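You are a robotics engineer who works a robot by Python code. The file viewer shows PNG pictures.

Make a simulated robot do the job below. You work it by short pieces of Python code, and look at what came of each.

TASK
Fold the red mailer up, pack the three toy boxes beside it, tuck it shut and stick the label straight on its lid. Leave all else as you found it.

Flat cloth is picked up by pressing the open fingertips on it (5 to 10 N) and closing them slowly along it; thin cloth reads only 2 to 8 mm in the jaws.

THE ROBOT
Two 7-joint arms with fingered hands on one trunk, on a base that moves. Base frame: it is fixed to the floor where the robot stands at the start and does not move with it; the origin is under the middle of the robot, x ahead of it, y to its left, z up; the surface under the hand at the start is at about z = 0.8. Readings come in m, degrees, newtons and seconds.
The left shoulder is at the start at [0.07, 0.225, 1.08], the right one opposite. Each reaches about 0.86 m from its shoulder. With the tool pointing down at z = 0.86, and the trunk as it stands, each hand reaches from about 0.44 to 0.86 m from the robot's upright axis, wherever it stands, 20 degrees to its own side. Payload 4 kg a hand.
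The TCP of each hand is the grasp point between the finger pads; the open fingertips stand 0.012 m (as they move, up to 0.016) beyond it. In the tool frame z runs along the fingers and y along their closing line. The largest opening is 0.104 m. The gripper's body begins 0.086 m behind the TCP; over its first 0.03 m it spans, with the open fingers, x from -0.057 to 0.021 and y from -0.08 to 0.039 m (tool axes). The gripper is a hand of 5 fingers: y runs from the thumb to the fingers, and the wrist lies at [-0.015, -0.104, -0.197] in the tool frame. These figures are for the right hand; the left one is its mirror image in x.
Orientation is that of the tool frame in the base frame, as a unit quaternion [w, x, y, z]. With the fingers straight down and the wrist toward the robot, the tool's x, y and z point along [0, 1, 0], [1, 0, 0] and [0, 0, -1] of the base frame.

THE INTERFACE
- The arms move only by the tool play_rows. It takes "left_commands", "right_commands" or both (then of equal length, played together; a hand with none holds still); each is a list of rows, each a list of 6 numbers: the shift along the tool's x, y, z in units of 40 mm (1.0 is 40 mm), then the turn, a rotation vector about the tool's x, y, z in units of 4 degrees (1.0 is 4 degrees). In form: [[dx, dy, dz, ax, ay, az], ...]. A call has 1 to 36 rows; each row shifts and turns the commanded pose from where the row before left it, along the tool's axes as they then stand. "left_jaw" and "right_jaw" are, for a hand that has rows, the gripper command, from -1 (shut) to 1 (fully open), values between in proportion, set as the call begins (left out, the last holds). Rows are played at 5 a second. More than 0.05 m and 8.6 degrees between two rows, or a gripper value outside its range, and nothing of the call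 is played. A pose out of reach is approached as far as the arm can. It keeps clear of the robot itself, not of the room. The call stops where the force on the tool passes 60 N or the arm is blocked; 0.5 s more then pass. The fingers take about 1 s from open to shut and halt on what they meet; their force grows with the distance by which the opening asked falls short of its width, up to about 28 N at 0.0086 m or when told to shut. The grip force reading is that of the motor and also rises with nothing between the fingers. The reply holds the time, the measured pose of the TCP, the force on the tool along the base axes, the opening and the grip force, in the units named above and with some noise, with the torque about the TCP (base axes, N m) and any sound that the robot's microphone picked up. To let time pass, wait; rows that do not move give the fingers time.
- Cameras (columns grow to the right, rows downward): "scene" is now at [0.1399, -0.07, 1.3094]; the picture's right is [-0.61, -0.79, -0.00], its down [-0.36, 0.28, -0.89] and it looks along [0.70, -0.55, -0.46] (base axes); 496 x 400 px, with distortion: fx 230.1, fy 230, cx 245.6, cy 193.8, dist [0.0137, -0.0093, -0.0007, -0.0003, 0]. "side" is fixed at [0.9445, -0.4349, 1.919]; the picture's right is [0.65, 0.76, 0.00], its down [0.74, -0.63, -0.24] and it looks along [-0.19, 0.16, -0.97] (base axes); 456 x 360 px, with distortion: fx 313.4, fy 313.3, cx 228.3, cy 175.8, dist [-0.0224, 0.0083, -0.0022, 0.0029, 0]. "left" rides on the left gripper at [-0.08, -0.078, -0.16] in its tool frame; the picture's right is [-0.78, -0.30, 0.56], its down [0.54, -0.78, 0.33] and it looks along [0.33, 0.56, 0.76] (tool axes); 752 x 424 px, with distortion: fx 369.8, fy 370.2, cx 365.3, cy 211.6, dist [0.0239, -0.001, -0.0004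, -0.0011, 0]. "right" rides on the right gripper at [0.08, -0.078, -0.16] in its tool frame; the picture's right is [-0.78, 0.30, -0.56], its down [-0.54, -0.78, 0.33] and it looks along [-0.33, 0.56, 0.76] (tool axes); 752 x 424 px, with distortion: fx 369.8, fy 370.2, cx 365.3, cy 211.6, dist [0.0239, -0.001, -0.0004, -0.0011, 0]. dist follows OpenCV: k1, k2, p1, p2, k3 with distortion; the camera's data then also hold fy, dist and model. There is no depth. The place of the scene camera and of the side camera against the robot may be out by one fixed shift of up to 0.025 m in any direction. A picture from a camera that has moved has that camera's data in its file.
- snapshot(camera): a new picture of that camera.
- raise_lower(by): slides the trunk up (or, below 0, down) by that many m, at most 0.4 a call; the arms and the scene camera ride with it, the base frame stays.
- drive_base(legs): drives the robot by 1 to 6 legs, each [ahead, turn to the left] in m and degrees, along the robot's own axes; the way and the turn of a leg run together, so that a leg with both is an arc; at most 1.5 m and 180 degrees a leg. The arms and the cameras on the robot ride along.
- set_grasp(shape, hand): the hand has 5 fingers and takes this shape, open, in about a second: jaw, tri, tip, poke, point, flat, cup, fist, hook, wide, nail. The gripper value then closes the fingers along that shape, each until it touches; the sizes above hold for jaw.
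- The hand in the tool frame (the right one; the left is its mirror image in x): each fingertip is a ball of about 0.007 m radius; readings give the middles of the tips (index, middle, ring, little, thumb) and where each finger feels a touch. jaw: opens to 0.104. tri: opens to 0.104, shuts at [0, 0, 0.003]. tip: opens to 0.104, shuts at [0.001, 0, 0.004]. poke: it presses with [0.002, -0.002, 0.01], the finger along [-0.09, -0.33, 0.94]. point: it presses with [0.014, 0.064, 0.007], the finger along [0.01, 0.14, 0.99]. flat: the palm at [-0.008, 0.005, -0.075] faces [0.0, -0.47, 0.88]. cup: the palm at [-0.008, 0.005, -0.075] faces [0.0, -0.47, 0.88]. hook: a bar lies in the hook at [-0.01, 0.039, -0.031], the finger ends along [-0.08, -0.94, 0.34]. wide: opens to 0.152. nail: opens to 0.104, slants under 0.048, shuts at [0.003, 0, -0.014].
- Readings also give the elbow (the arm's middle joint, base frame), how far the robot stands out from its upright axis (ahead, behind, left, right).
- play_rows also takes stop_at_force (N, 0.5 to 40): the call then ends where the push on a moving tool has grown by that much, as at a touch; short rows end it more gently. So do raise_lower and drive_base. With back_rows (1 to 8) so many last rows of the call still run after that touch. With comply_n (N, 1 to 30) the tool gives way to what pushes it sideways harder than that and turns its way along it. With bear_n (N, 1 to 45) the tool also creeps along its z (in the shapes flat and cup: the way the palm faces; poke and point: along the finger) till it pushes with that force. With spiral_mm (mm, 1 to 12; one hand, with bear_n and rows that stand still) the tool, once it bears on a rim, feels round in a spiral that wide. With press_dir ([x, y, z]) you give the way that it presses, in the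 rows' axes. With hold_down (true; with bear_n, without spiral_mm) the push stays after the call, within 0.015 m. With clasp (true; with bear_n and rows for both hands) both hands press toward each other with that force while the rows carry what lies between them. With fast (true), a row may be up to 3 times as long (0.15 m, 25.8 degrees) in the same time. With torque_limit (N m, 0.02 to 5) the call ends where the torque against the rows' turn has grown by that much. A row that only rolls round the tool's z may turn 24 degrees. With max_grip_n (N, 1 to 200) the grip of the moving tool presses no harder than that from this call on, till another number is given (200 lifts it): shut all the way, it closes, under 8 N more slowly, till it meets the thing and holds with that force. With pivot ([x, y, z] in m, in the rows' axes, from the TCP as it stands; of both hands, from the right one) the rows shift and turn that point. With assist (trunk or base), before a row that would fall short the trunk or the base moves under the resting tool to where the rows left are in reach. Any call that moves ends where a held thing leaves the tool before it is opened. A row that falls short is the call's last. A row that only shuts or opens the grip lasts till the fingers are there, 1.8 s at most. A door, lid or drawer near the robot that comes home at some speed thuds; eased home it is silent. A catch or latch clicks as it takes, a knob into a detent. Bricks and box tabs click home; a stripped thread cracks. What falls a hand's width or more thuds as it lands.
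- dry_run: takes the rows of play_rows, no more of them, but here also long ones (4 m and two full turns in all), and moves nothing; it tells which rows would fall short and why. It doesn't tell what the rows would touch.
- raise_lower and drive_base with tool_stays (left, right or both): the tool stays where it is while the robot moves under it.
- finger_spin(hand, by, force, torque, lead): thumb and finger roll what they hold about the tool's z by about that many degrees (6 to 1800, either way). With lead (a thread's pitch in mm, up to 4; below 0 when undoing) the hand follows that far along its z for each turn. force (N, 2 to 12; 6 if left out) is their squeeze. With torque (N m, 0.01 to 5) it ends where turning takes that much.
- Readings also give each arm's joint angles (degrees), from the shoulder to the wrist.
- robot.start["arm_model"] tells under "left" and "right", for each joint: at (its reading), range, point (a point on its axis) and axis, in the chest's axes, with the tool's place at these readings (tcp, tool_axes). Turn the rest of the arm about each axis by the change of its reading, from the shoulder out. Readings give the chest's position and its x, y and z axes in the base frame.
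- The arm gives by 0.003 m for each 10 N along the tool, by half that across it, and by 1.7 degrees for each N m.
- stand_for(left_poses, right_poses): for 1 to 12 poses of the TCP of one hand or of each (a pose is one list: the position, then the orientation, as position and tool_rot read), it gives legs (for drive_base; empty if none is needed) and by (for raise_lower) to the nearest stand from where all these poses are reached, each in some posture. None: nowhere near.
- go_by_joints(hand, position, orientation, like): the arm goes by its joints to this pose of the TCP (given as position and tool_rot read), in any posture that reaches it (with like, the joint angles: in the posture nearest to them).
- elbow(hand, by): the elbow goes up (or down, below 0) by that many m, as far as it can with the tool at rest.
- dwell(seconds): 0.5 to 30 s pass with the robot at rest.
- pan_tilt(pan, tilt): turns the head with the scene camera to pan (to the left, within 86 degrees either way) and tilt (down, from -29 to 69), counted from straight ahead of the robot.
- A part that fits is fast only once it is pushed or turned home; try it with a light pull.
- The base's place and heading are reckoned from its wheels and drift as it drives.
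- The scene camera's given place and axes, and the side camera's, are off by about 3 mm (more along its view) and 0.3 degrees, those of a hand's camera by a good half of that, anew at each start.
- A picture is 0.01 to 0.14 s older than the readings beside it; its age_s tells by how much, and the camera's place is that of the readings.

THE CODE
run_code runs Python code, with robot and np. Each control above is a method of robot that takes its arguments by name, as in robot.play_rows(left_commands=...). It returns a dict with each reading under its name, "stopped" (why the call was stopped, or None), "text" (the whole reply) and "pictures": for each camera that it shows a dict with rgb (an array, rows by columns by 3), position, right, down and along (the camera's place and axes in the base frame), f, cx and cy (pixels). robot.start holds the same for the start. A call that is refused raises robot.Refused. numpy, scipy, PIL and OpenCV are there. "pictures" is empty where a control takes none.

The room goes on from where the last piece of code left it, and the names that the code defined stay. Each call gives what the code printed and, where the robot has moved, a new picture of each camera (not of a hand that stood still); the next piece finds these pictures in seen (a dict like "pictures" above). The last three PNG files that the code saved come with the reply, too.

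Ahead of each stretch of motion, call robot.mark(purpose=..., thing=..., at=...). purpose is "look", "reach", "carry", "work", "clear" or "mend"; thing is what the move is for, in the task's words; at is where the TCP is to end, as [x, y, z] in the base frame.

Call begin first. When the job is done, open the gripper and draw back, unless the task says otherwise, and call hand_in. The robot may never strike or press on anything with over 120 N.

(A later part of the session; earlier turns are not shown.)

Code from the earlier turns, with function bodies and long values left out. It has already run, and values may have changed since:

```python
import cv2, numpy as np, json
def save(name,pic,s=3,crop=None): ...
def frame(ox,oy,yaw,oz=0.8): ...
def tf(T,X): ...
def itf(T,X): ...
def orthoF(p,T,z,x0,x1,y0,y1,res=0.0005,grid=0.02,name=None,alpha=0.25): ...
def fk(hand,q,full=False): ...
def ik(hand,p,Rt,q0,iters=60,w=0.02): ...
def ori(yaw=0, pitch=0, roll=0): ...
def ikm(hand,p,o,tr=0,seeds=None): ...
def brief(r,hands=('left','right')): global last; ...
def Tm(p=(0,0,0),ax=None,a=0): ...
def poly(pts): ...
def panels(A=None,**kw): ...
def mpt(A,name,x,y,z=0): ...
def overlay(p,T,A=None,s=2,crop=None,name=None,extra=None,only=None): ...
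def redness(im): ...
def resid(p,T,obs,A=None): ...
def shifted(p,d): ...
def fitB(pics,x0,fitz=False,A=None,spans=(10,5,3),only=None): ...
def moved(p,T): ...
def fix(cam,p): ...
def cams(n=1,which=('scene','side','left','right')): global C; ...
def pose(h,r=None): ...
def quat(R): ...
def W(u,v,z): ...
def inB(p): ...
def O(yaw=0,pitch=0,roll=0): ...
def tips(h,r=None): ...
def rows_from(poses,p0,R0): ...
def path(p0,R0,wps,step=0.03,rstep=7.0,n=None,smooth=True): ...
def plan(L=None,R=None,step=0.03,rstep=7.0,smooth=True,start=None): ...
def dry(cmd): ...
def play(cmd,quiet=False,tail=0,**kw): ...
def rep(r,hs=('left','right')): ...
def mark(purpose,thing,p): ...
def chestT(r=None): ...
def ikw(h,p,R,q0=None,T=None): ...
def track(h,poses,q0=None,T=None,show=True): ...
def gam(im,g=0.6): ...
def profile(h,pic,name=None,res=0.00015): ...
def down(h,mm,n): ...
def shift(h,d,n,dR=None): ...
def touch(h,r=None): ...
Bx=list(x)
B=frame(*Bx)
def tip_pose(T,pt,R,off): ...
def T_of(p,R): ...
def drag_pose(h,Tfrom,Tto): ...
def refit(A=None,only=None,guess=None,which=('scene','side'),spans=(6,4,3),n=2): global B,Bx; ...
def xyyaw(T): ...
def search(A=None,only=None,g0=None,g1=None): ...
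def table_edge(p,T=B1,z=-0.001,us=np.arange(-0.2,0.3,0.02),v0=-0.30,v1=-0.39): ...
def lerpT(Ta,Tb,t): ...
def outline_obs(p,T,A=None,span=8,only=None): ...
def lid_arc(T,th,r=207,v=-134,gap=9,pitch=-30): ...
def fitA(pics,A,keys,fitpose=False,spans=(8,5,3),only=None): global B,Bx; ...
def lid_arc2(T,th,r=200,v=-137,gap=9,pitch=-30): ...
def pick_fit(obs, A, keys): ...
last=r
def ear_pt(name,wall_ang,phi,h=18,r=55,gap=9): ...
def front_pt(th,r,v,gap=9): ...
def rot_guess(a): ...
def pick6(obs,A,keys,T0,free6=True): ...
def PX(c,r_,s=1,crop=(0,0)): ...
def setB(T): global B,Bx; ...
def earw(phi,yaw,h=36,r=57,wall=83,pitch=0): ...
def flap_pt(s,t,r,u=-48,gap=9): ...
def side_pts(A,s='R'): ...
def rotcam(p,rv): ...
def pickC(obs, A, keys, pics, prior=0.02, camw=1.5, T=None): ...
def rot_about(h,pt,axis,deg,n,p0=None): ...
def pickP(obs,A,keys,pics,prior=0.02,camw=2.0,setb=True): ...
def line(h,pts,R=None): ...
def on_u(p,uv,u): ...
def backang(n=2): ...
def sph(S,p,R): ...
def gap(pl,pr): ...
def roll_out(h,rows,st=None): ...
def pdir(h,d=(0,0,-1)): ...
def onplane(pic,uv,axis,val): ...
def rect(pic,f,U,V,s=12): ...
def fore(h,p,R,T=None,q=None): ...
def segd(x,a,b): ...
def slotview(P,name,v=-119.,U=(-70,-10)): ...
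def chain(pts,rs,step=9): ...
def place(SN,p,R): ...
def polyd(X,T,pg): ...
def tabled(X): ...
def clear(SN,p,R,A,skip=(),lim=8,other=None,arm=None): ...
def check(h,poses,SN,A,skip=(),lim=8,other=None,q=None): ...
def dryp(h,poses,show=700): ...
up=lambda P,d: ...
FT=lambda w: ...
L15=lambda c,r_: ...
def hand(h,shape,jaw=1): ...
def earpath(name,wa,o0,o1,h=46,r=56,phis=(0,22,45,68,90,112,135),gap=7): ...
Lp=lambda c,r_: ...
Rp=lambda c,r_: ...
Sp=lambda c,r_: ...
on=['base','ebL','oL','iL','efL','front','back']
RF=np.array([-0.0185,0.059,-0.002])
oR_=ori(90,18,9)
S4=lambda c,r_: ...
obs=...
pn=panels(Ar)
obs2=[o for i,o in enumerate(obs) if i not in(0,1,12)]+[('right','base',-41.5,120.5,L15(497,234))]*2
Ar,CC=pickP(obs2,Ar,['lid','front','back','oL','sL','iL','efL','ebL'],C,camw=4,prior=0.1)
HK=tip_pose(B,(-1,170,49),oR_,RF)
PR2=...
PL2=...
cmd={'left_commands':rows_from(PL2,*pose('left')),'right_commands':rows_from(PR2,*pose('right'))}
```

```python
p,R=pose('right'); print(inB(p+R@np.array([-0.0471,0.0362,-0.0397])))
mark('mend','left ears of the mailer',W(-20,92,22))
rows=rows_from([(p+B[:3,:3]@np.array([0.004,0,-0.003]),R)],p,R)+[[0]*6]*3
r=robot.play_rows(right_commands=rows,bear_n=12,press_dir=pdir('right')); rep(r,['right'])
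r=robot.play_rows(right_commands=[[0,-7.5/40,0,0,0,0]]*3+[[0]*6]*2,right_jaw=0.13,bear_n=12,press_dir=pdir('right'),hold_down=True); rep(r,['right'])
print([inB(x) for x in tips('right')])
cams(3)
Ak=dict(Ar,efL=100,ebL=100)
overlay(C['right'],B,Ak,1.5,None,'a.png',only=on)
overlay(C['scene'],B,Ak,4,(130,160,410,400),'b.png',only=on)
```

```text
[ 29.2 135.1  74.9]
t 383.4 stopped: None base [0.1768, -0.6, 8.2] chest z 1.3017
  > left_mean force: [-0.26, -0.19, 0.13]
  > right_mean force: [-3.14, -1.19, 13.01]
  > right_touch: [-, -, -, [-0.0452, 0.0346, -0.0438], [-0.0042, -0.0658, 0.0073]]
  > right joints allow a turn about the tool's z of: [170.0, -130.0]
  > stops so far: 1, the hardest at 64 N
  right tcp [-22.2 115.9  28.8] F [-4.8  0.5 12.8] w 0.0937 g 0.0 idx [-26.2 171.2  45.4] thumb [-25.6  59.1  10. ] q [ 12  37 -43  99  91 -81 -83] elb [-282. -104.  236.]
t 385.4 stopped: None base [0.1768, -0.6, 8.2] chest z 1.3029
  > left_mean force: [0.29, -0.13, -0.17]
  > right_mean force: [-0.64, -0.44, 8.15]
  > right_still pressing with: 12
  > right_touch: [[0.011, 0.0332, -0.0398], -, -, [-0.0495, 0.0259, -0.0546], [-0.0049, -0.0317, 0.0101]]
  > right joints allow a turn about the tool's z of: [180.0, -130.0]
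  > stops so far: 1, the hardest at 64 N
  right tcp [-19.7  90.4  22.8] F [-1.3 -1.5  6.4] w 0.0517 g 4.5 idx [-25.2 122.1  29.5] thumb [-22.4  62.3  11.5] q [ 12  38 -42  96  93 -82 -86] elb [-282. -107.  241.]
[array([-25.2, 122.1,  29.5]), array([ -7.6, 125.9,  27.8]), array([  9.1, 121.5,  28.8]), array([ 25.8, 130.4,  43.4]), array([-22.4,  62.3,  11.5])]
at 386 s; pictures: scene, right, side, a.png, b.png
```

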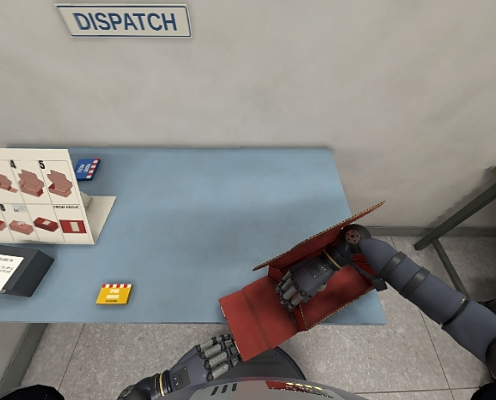

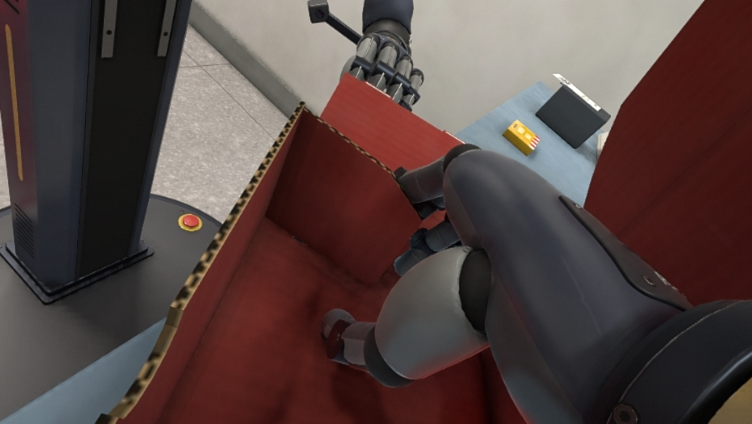

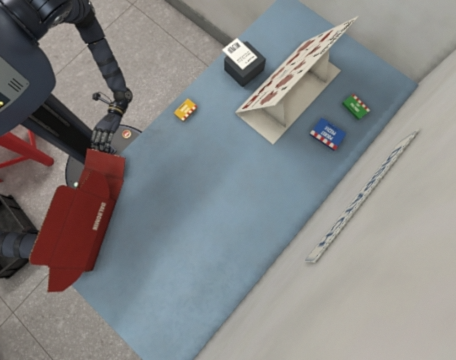

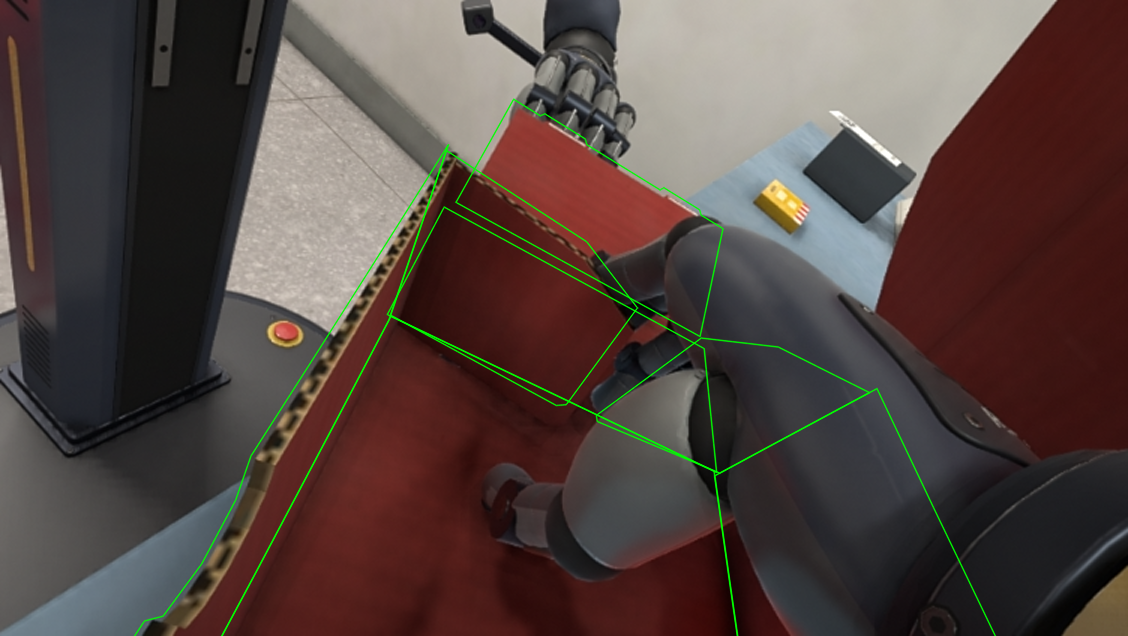

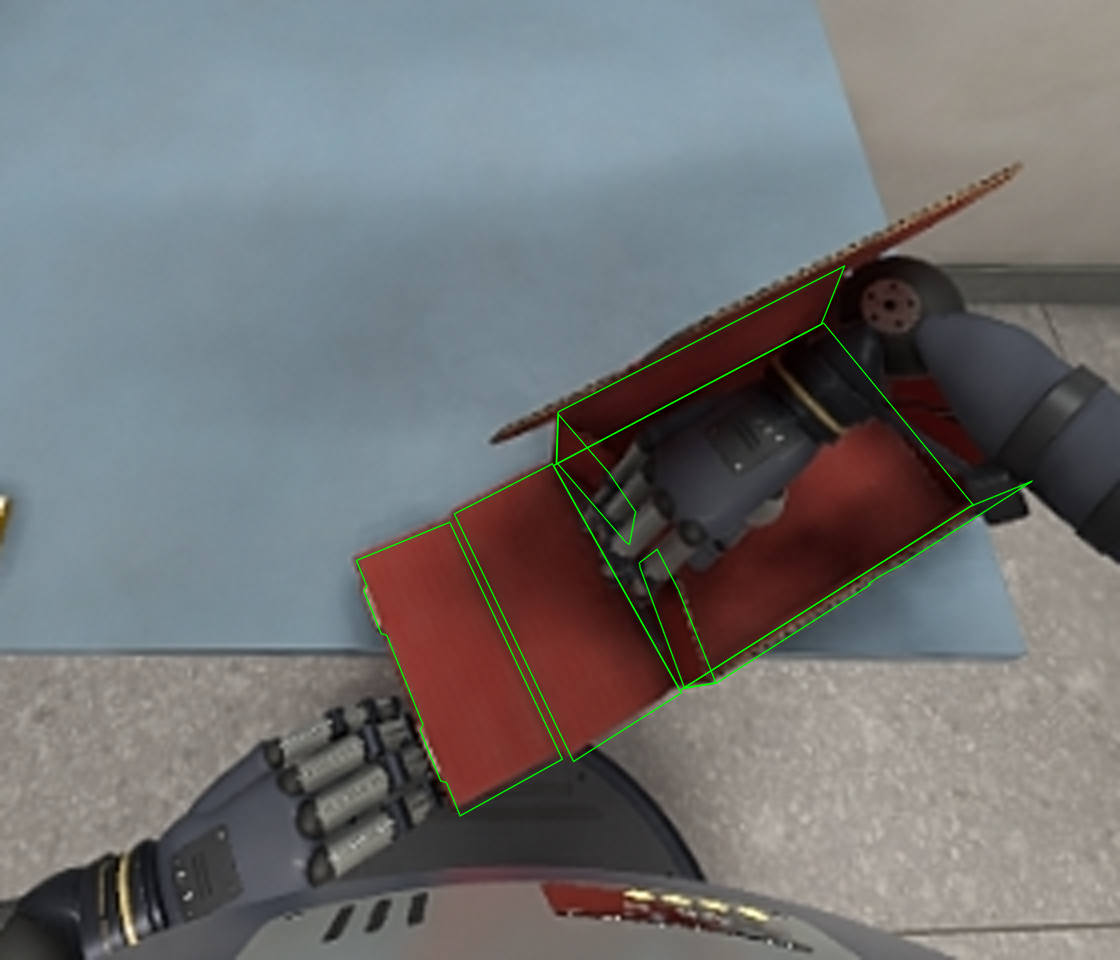

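```python
save('a.png',gam(C['side']['rgb'],0.7),7,(20,140,140,300))
save('b.png',gam(C['left']['rgb'],0.6),3,(150,10,510,260))
A_=dict(Ak,back=87,lid=19)
overlay(C['side'],B,A_,7,(20,140,140,300),'c.png',only=['lid','tuck','dL','dR','back','iL'])
print(clear(hand('right','jaw',0.0),*pose('right'),A_,lim=15))
```

```text
base/thumb:1 lid/wrist:-9 tuck/wrist:14 efL/idx:-3 ebL/lit:-9 dR/wrist:13 table/thumb:4
at 386 s; pictures: a.png, b.png, c.png
```

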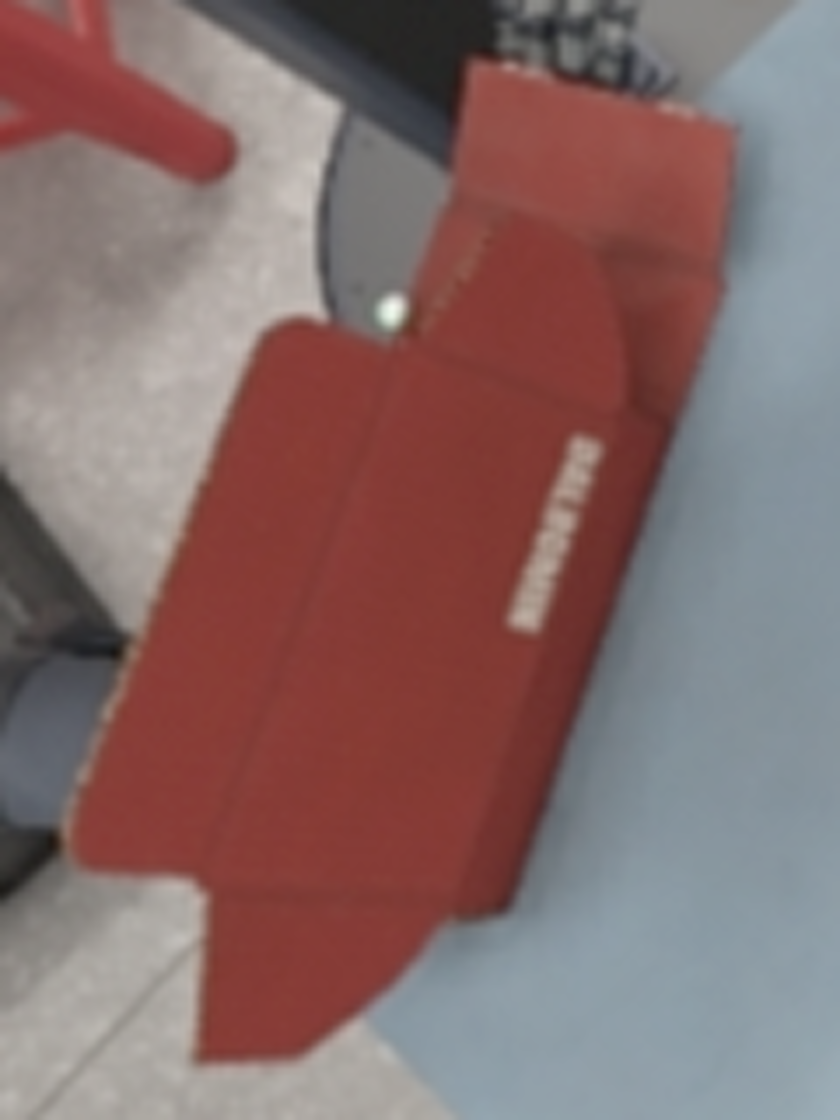

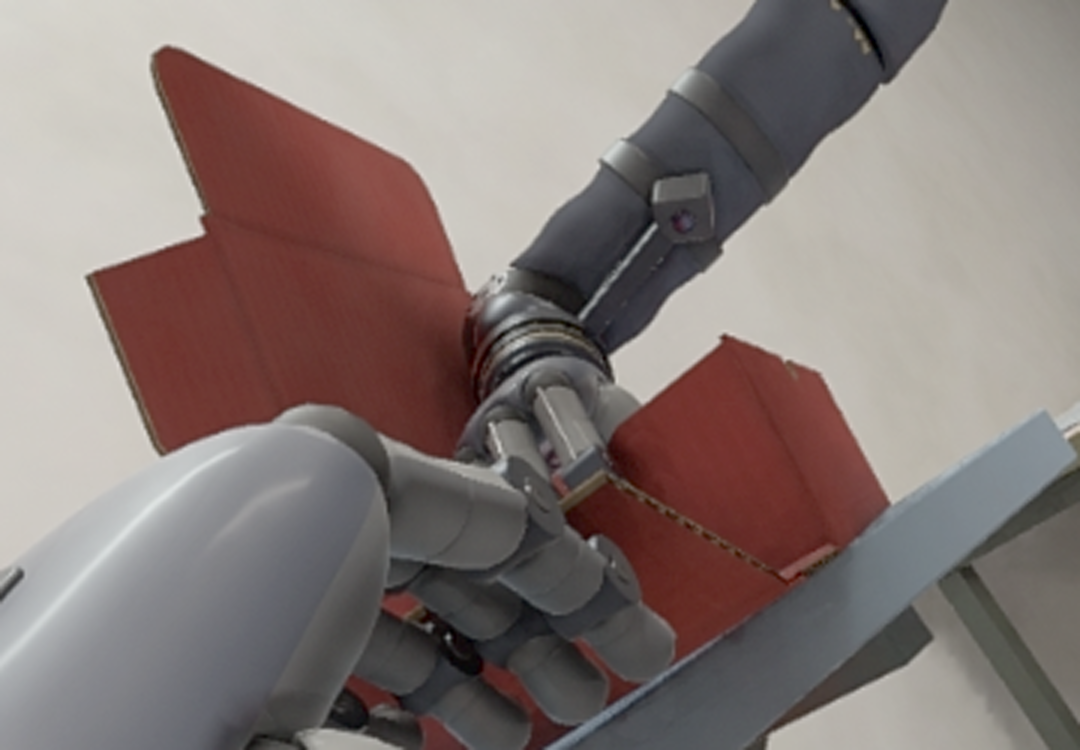

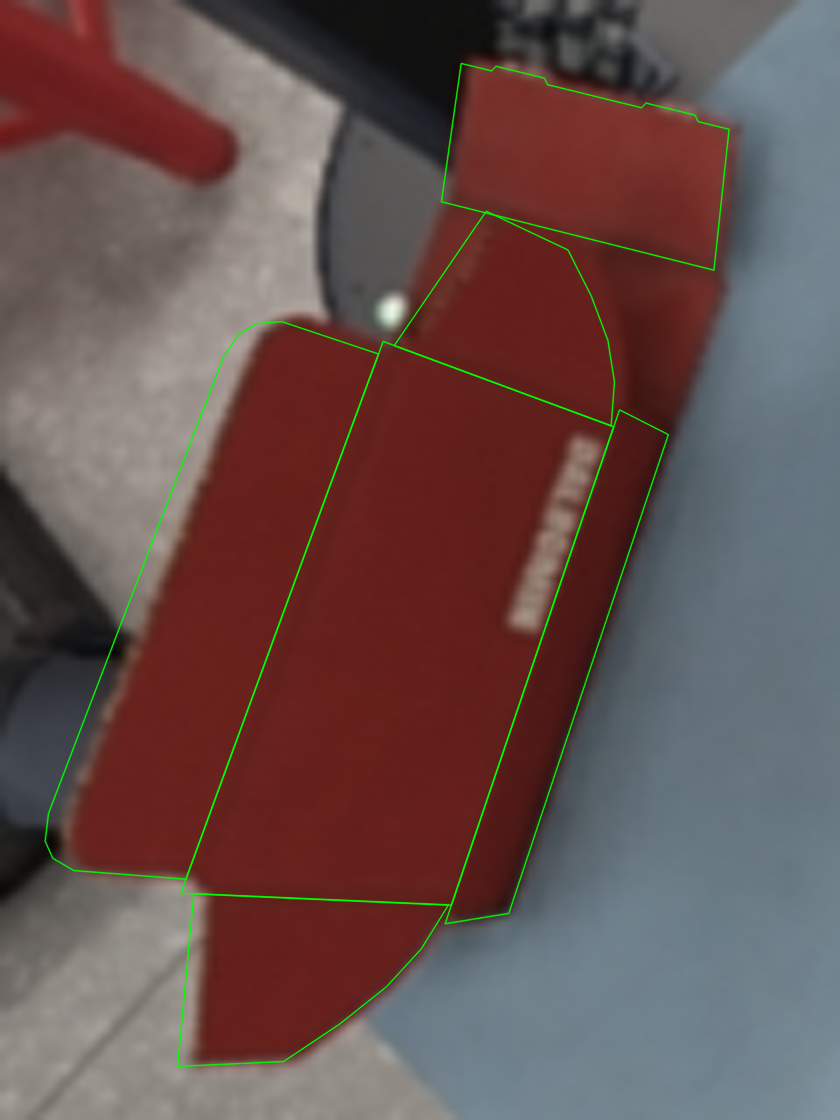

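```python
T_=B.copy(); T_[:3,3]=W(2.5,0,0); setB(T_)
ax=np.array([0,0.62,0.785]); ax/=np.linalg.norm(ax)
PRr=rot_about('right',(-24,62,11),ax,6,2)
mark('mend','lid of the mailer',PRr[-1][0])
r=robot.play_rows(right_commands=rows_from(PRr,*pose('right'))+[[0]*6]*3,bear_n=13,press_dir=pdir('right'),hold_down=True); rep(r,['right'])
def e2(a): return np.array([np.cos(np.radians(a)),np.sin(np.radians(a))])
def fpt(th,psi,r,g=8.5): return np.array([125.5,1])+80*e2(th)+6*e2(th+0.7*psi)+r*e2(th+psi)+g*e2(th+psi-90)
ST=[(3,25,66,-52,56),(12,35,58,-50,56),(24,42,52,-46,53),(37,47,48,-40,47),(50,51,47,-32,40),(63,55,46,-24,32),(75,58,46,-16,26)]
FL=[tip_pose(B,(u,*fpt(th,ps,rr)),ori(-92,a,0),FT(58)) for th,ps,rr,u,a in ST]
Ak=dict(Ak,back=86,lid=7)
check('left',FL,hand('left','jaw',0.115),lambda i:dict(Ak,oL=ST[i][0],sL=ST[i][1]*.7,iL=ST[i][1]*.3),other=place(hand('right','jaw',0.0),*pose('right')))
PP=path(*pose('left'),FL,0.018,5); cmd={'left_commands':rows_from(PP,*pose('left'))}; dry(cmd)
cams(2,('side','right','left'))
overlay(C['side'],B,Ak,7,(20,140,140,300),'c.png',only=['lid','tuck','dL','dR','back','iL'])
overlay(C['right'],B,Ak,1.5,None,'a.png',only=on+['dL'])
```

```text
t 387.3 stopped: None base [0.1768, -0.6, 8.2] chest z 1.3029
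  > left_mean force: [0.09, -0.2, 0.1]
  > right_mean force: [1.26, -1.7, 12.66]
  > right_still pressing with: 13
  > right_touch: [[0.0117, 0.0309, -0.0428], -, -, [-0.0519, 0.0212, -0.0659], [-0.0059, -0.025, 0.0093]]
  > right joints allow a turn about the tool's z of: [180.0, -120.0]
  > stops so far: 1, the hardest at 64 N
  right tcp [-25.   91.   19.5] F [-1.  -1.  12.4] w 0.0429 g 0.9 idx [-31.7 118.1  26. ] thumb [-25.5  68.5  10.4] q [ 16  36 -45  92  93 -87 -86] elb [-263. -103.  241.]
0 [-54 296   3] [-36  28 -27  91 -34  54  28]  iL/mid:-6
1 [-52 278  30] [-34  33 -34  98 -27  45  24]  iL/mid:-2
2 [-48 256  56] [-31  38 -41 107 -23  33  23]  iL/mid:-0
3 [-42 232  78] [-25  41 -48 116 -22  16  26]  iL/mid:-1
4 [-34 207  96] [-12  44 -60 124 -23  -3  33]  iL/mid:-1
5 [-26 179 107] [  6  43 -74 128 -14 -22  33]  iL/mid:-1
6 [-18 152 110] [ 15  37 -77 128  -3 -35  28]  iL/mid:-1
dry 12 : every row is in reach
left fingertips at the last pose, as now bent (base frame): [[0.464, -0.661, 0.922], [0.478, -0.652, 0.922], [0.491, -0.643, 0.926], [0.503, -0.631, 0.938], [0.433, -0.603, 0.891]]
at 387 s; pictures: scene, right, side, c.png, a.png
```

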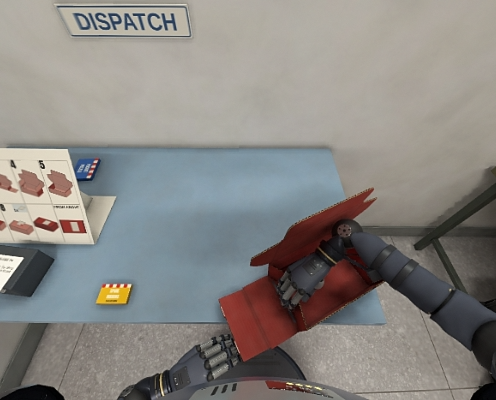

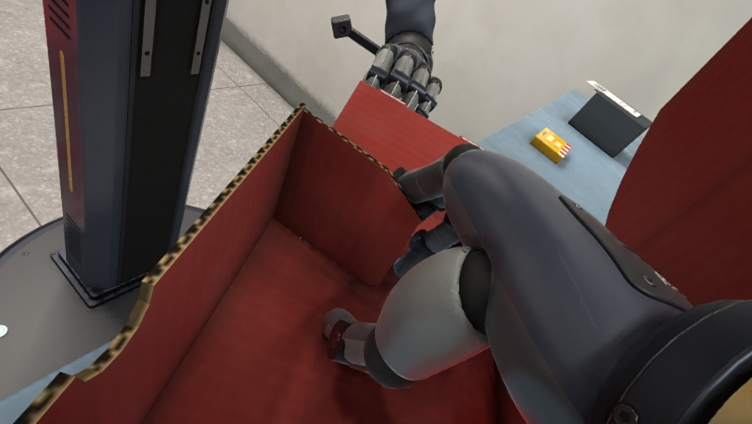

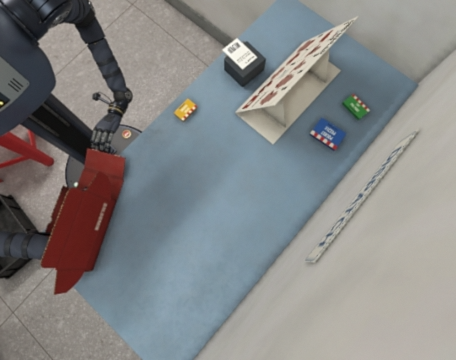

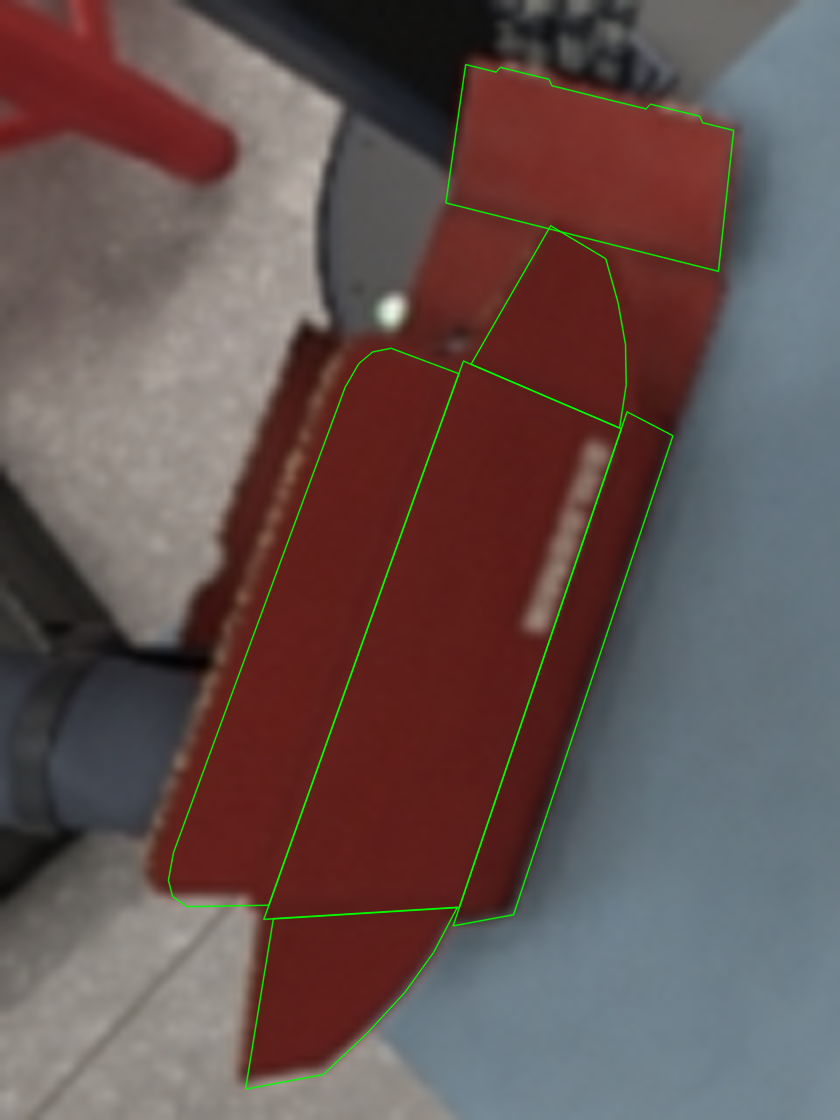

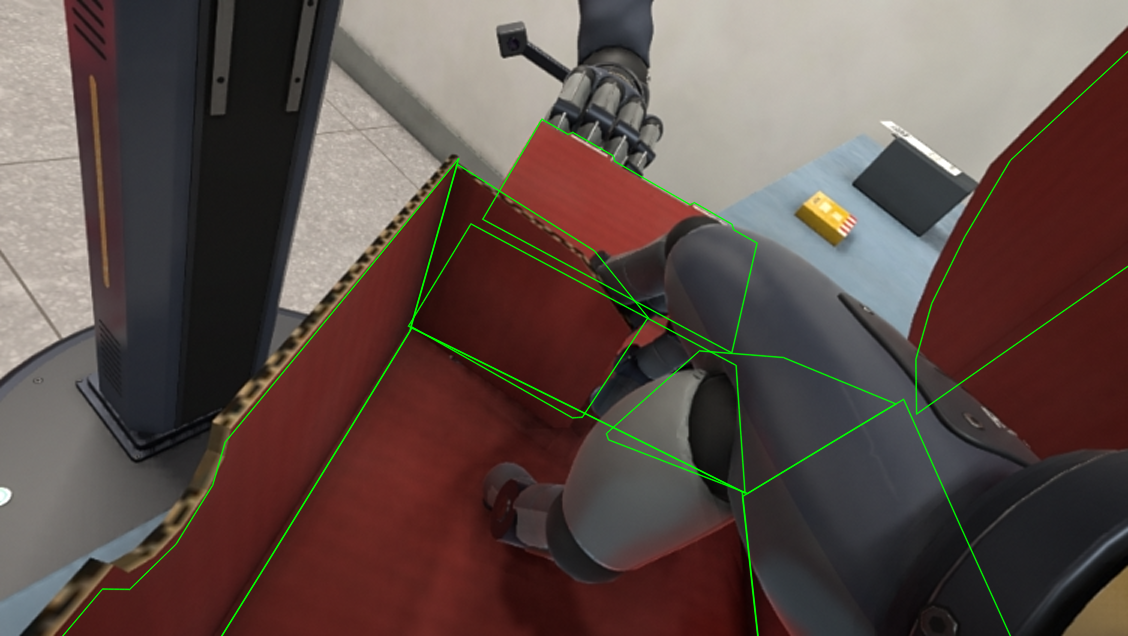

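```python
mark('work','left side flap of the mailer',FL[-1][0])
r=play(cmd); rep(r,['right']); print([inB(x) for x in tips('right')])
cams(3)
A7=dict(Ak,lid=9,oL=75,sL=40,iL=18)
overlay(C['right'],B,A7,1.5,None,'a.png',only=on)
overlay(C['scene'],B,A7,4,(130,160,410,400),'b.png',only=on)
Cl=dict(C['left']); Cl['rgb']=gam(Cl['rgb'],0.65); overlay(Cl,B,A7,1.5,None,'c.png',only=['oL','iL','front'])
```

```text
t 390.3 stopped: None base [0.1768, -0.6, 8.3] chest z 1.3025
  > left_touch: [[-0.01, 0.037, 0.0121], -, -, -, -]
  > right_still pressing with: 13
  > right_touch: [[0.0121, 0.0308, -0.0436], [-0.0123, 0.0494, -0.0035], -, [-0.0526, 0.0218, -0.0657], [-0.0048, -0.0253, 0.0106]]
  > left joints allow a turn about the tool's z of: [130.0, -80.0]
  > stops so far: 1, the hardest at 64 N
  left tcp [-18.8 153.5 108.8] F [-1.1  1.6  0.9] w 0.0573 g 0.1 idx [-26.5 120.6 120.4] thumb [-18.1 185.1  90.4] q [ 36  37 -99 128 -19 -38  57] elb [165. 596. 274.]
t 390.3 stopped: None base [0.1768, -0.6, 8.3] chest z 1.3025
  > left_touch: [[-0.01, 0.037, 0.0121], -, -, -, -]
  > right_still pressing with: 13
  > right_touch: [[0.0121, 0.0308, -0.0436], [-0.0123, 0.0494, -0.0035], -, [-0.0526, 0.0218, -0.0657], [-0.0048, -0.0253, 0.0106]]
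  > left joints allow a turn about the tool's z of: [130.0, -80.0]
  > stops so far: 1, the hardest at 64 N
  right tcp [-25.   91.   19.6] F [ 0.8 -2.9 13.1] w 0.0421 g 0.5 idx [-31.7 118.1  26.2] thumb [-25.5  68.5  10.4] q [ 16  36 -44  92  93 -88 -86] elb [-262. -103.  238.]
[array([-31.7, 118.1,  26.2]), array([-16.5, 120.3,  22.7]), array([  1.1, 115.9,  21.2]), array([ 18.3, 119.3,  32. ]), array([-25.5,  68.5,  10.4])]
at 390 s; pictures: scene, left, side, a.png, b.png, c.png
```

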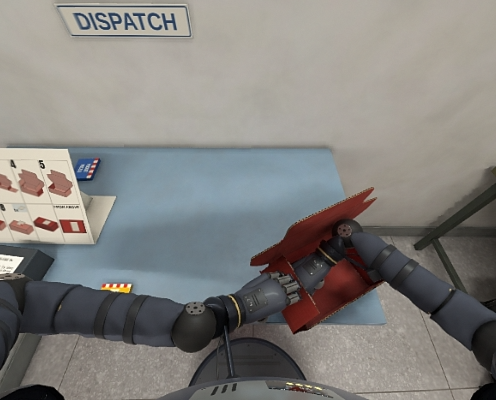

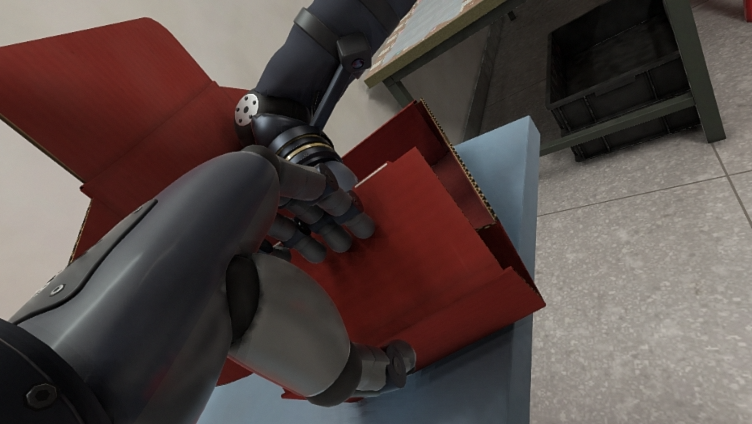

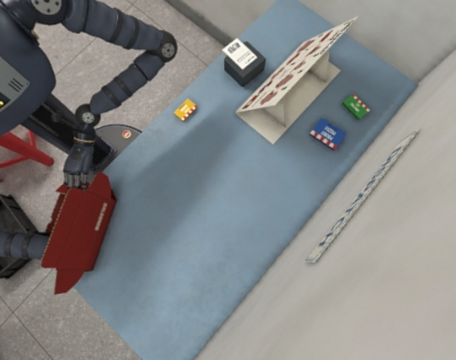

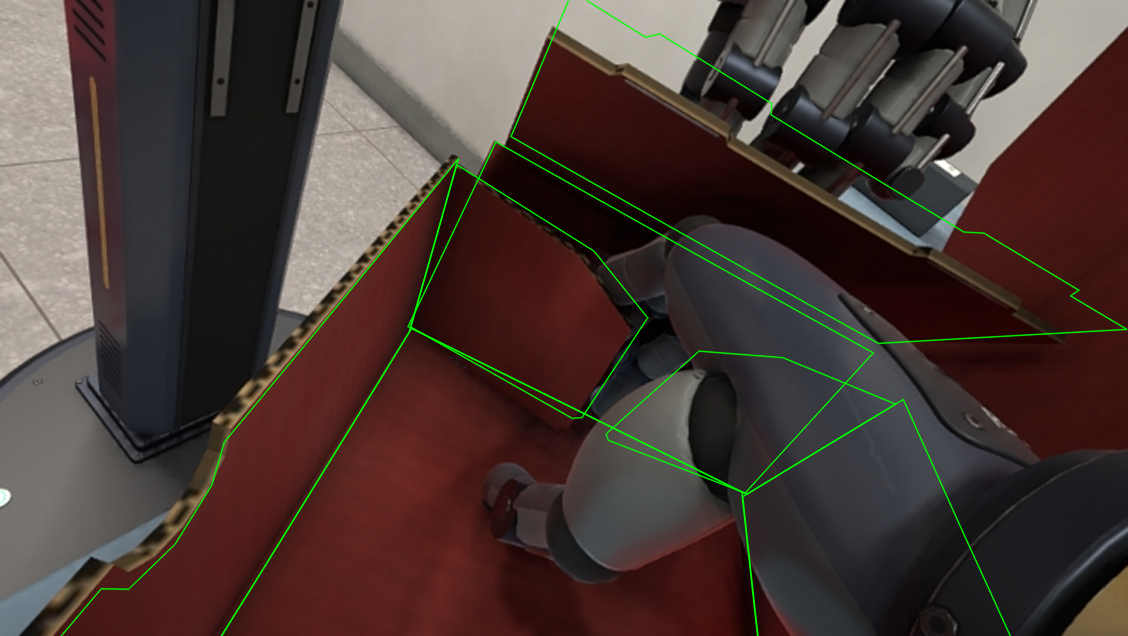

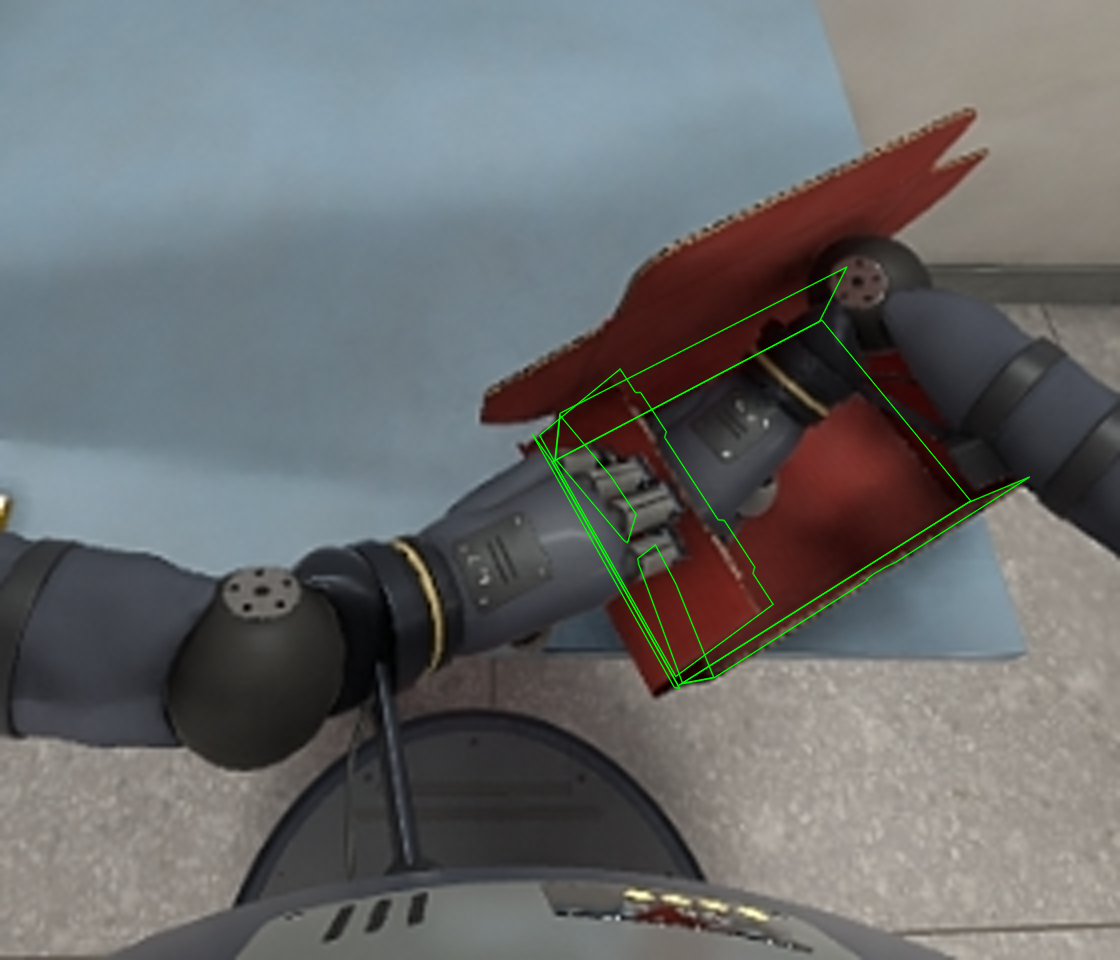

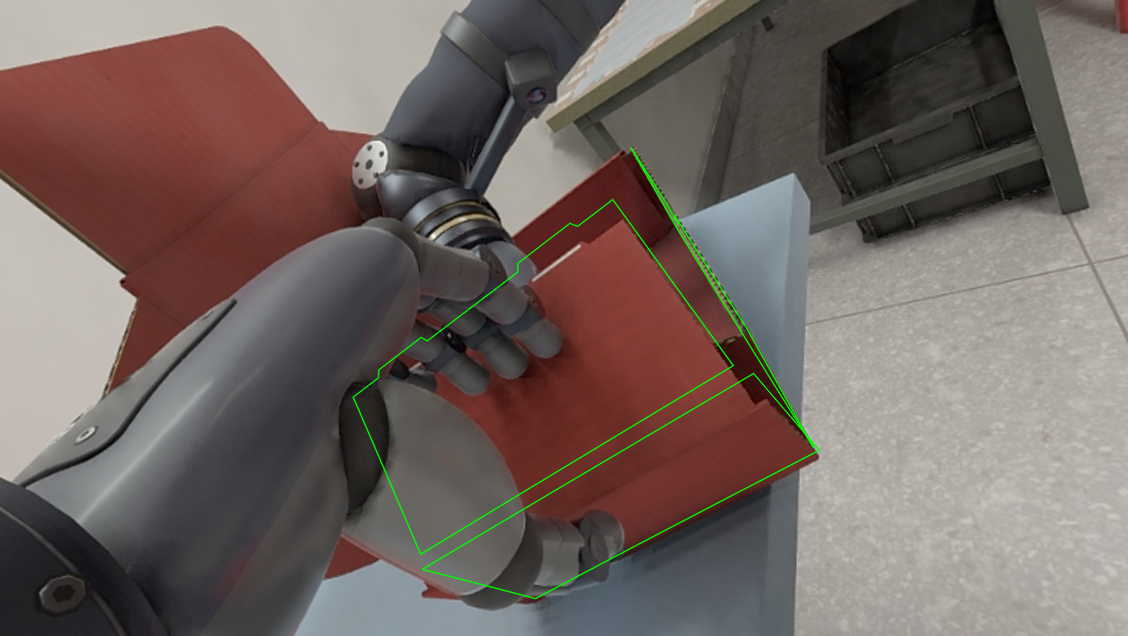

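```python
obs=[('left','oL',-80.5,80,L15(766,400)),('left','iL',-74,76,L15(623,220)),('left','oL',-80.5,0,L15(819,457)),('left','front',-77.5,-123,L15(628,150)),('left','efL',-75.5,0,L15(742,336)),('left','lid',155.5,114.5,L15(122,282)),
('right','iL',-74,76,L15(551,30)),('right','oL',-80.5,80,L15(493,145)),('right','front',-77.5,123,L15(455,157)),('right','iL',74,76,L15(1062,338)),
('scene','oL',-80.5,80,S4(656,696)),('scene','dL',126,68,S4(484,395))]
A7,CC=pickP(obs,dict(A7,oL=68,sL=50,iL=20),['lid','front','oL','sL','iL'],C,camw=4,prior=0.1); print(side_pts(A7,'L'))
LB=tip_pose(B,(-20,*fpt(53,60,46)),ori(-92,32,0),FT(58)); print(fpt(53,60,46))
th=inB(tips('right')[4]); print(th)
TH=lambda w:np.array([0,-(8+w/2)/1000,0.002])
R2=[tip_pose(B,th,ori(y,a,ro),TH(w)) for y,a,ro,w in [(93,24,11,62),(91.5,30,9.5,80),(90,35,8,82)]]
A8=dict(A7,oL=53,sL=42,iL=18,efL=81,ebL=81,lid=13,back=85)
oL_=place(hand('left','jaw',0.115),*LB)
q=check('right',R2,hand('right','jaw',0.58),A8,other=oL_)
p2,Rr=R2[-1]
HR=tip_pose(B,(2,-32,12),ori(90,0,4),np.array([0,0,0.004]))
R3=path(p2,Rr,[(p2+B[:3,:3]@np.array([0,-0.003,0.024]),O(90,33,7)),(W(-18,75,74),O(90,28,6)),(W(-10,15,58),O(90,13,5))],0.022,6)
check('right',R3,hand('right','jaw',0.58),A8,other=oL_,q=q)
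dryp('right',R2+R3+[HR]);
```

```text
{'lid': 9.6, 'front': 84.9, 'oL': 68.8, 'sL': 50.3, 'iL': 19.3} shift [ 0.4  2.6 -0.1] B1 [-156.  -181.7] cam [ 0.05  0.03 -0.25  0.75  0.06 -0.51] res [-0.2 -0.1  0.3  1.  -0.1 -1.1 -0.   0.3  2.1  0.4 -0.6 -0.7  0.3 -0.
  0.1 -3.   0.3  1.7  0.3  0.1  0.1  0.3  1.5 -0.2]
{'top': array([154.4,  75.6]), 'spine': array([151.5,  80.8]), 'tip': array([ 94.7, 131.3])}
[162.97292674 116.53244684]
[-25.9  65.8  10.4]
0 [-24 101  28] [ 17  39 -49  91 102 -81 -89]  base/thumb:-3 lid/wrist:4 efL/idx:-6 ebL/ring:-8 oL/mid:-1 table/thumb:0
1 [-23 106  36] [ 16  39 -48  90 109 -80 -93]  base/thumb:0 efL/idx:0 ebL/lit:-3 oL/mid:4 table/thumb:4
2 [-22 105  40] [ 13  39 -44  87 112 -82 -97]  base/thumb:1 efL/idx:-0 ebL/lit:-5 table/thumb:4
0 [-22 103  61] [ 13  41 -44  93 112 -81 -94]  
1 [-20  91  71] [ 15  43 -44  96 111 -80 -92]  
2 [-17  70  74] [ 17  46 -45  96 110 -80 -91]  
3 [-15  52  72] [ 20  48 -47  97 108 -79 -90]  
4 [-12  34  68] [ 23  49 -50  97 106 -78 -90]  lid/wrist:5 tuck/wrist:7 dR/wrist:4
5 [-10  15  58] [ 25  51 -53  97 103 -77 -90]  lid/wrist:4 tuck/wrist:6 dR/wrist:2
dry 10 : every row is in reach
at 390 s; pictures: scene, side
```

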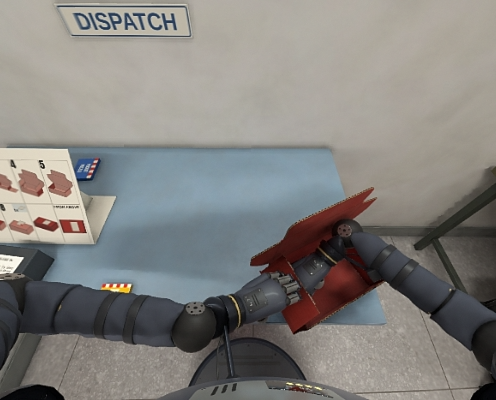

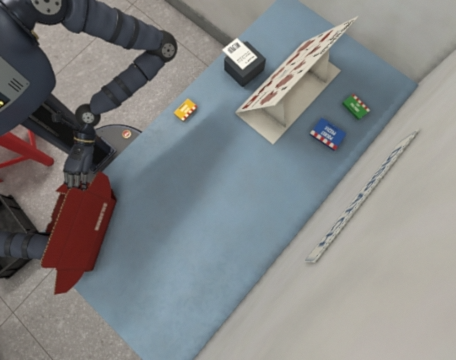

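```python
LB=tip_pose(B,(-20,*fpt(56,60,46)),ori(-92,31,0),FT(58))
mark('mend','left ears of the mailer',R2[-1][0])
r=play(plan(L=[LB],step=0.013))
r=robot.play_rows(right_commands=rows_from(R2,*pose('right'))+[[0]*6],right_jaw=0.58,bear_n=8,press_dir=[float(x) for x in R2[1][1].T@np.array([0,0,-1.])]); rep(r)
print([inB(x) for x in tips('right')])
cams(3)
overlay(C['right'],B,A8,1.5,None,'a.png',only=on)
Cl=dict(C['left']); Cl['rgb']=gam(Cl['rgb'],0.65); overlay(Cl,B,A8,1.5,None,'c.png',only=['oL','iL','front'])
```

```text
t 392.5 stopped: None base [0.1768, -0.6, 8.2] chest z 1.3027
  > left_touch: [[-0.0018, 0.0376, 0.0103], [0.013, 0.0422, 0.0083], -, -, -]
  > right_still pressing with: 13
  > right_touch: [[0.0119, 0.0308, -0.0428], -, -, [-0.0519, 0.0214, -0.0655], [-0.0052, -0.0253, 0.0103]]
  > left joints allow a turn about the tool's z of: [140.0, -100.0]
  > stops so far: 1, the hardest at 64 N
  left tcp [-21.7 187.5 104.1] F [-0.  -0.4  0.5] w 0.0577 g 0.1 idx [-29.1 154.8 119.2] thumb [-21.  217.4  83. ] q [ 26  46 -95 129 -35 -28  64] elb [136. 649. 279.]
t 393.8 stopped: None base [0.1768, -0.6, 8.3] chest z 1.3009
  > left_touch: [[-0.0028, 0.0386, 0.0116], -, -, -, -]
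  > right_touch: [-, -, -, [-0.0452, 0.039, -0.0229], [-0.0051, -0.0511, 0.0105]]
  > right joints allow a turn about the tool's z of: [180.0, -100.0]
  > stops so far: 1, the hardest at 64 N
  left tcp [-20.6 188.6 102.1] F [0.2 1.1 0.3] w 0.0575 g 0.1 idx [-28.  155.8 117.2] thumb [-19.9 218.5  81. ] q [ 26  46 -95 129 -35 -28  64] elb [136. 649. 279.]
  right tcp [-20.7 105.9  41.4] F [-1.  -2.  12.2] w 0.0846 g 5.6 idx [-22.7 147.3  66.2] thumb [-25.8  70.5  12. ] q [  9  35 -37  88 107 -87 -96] elb [-291.  -90.  230.]
[array([-22.7, 147.3,  66.2]), array([ -6.5, 149.1,  64.9]), array([  9.1, 146.2,  65.8]), array([ 26.4, 137.2,  74.6]), array([-25.8,  70.5,  12. ])]
at 394 s; pictures: scene, right, left, side, a.png, c.png
```

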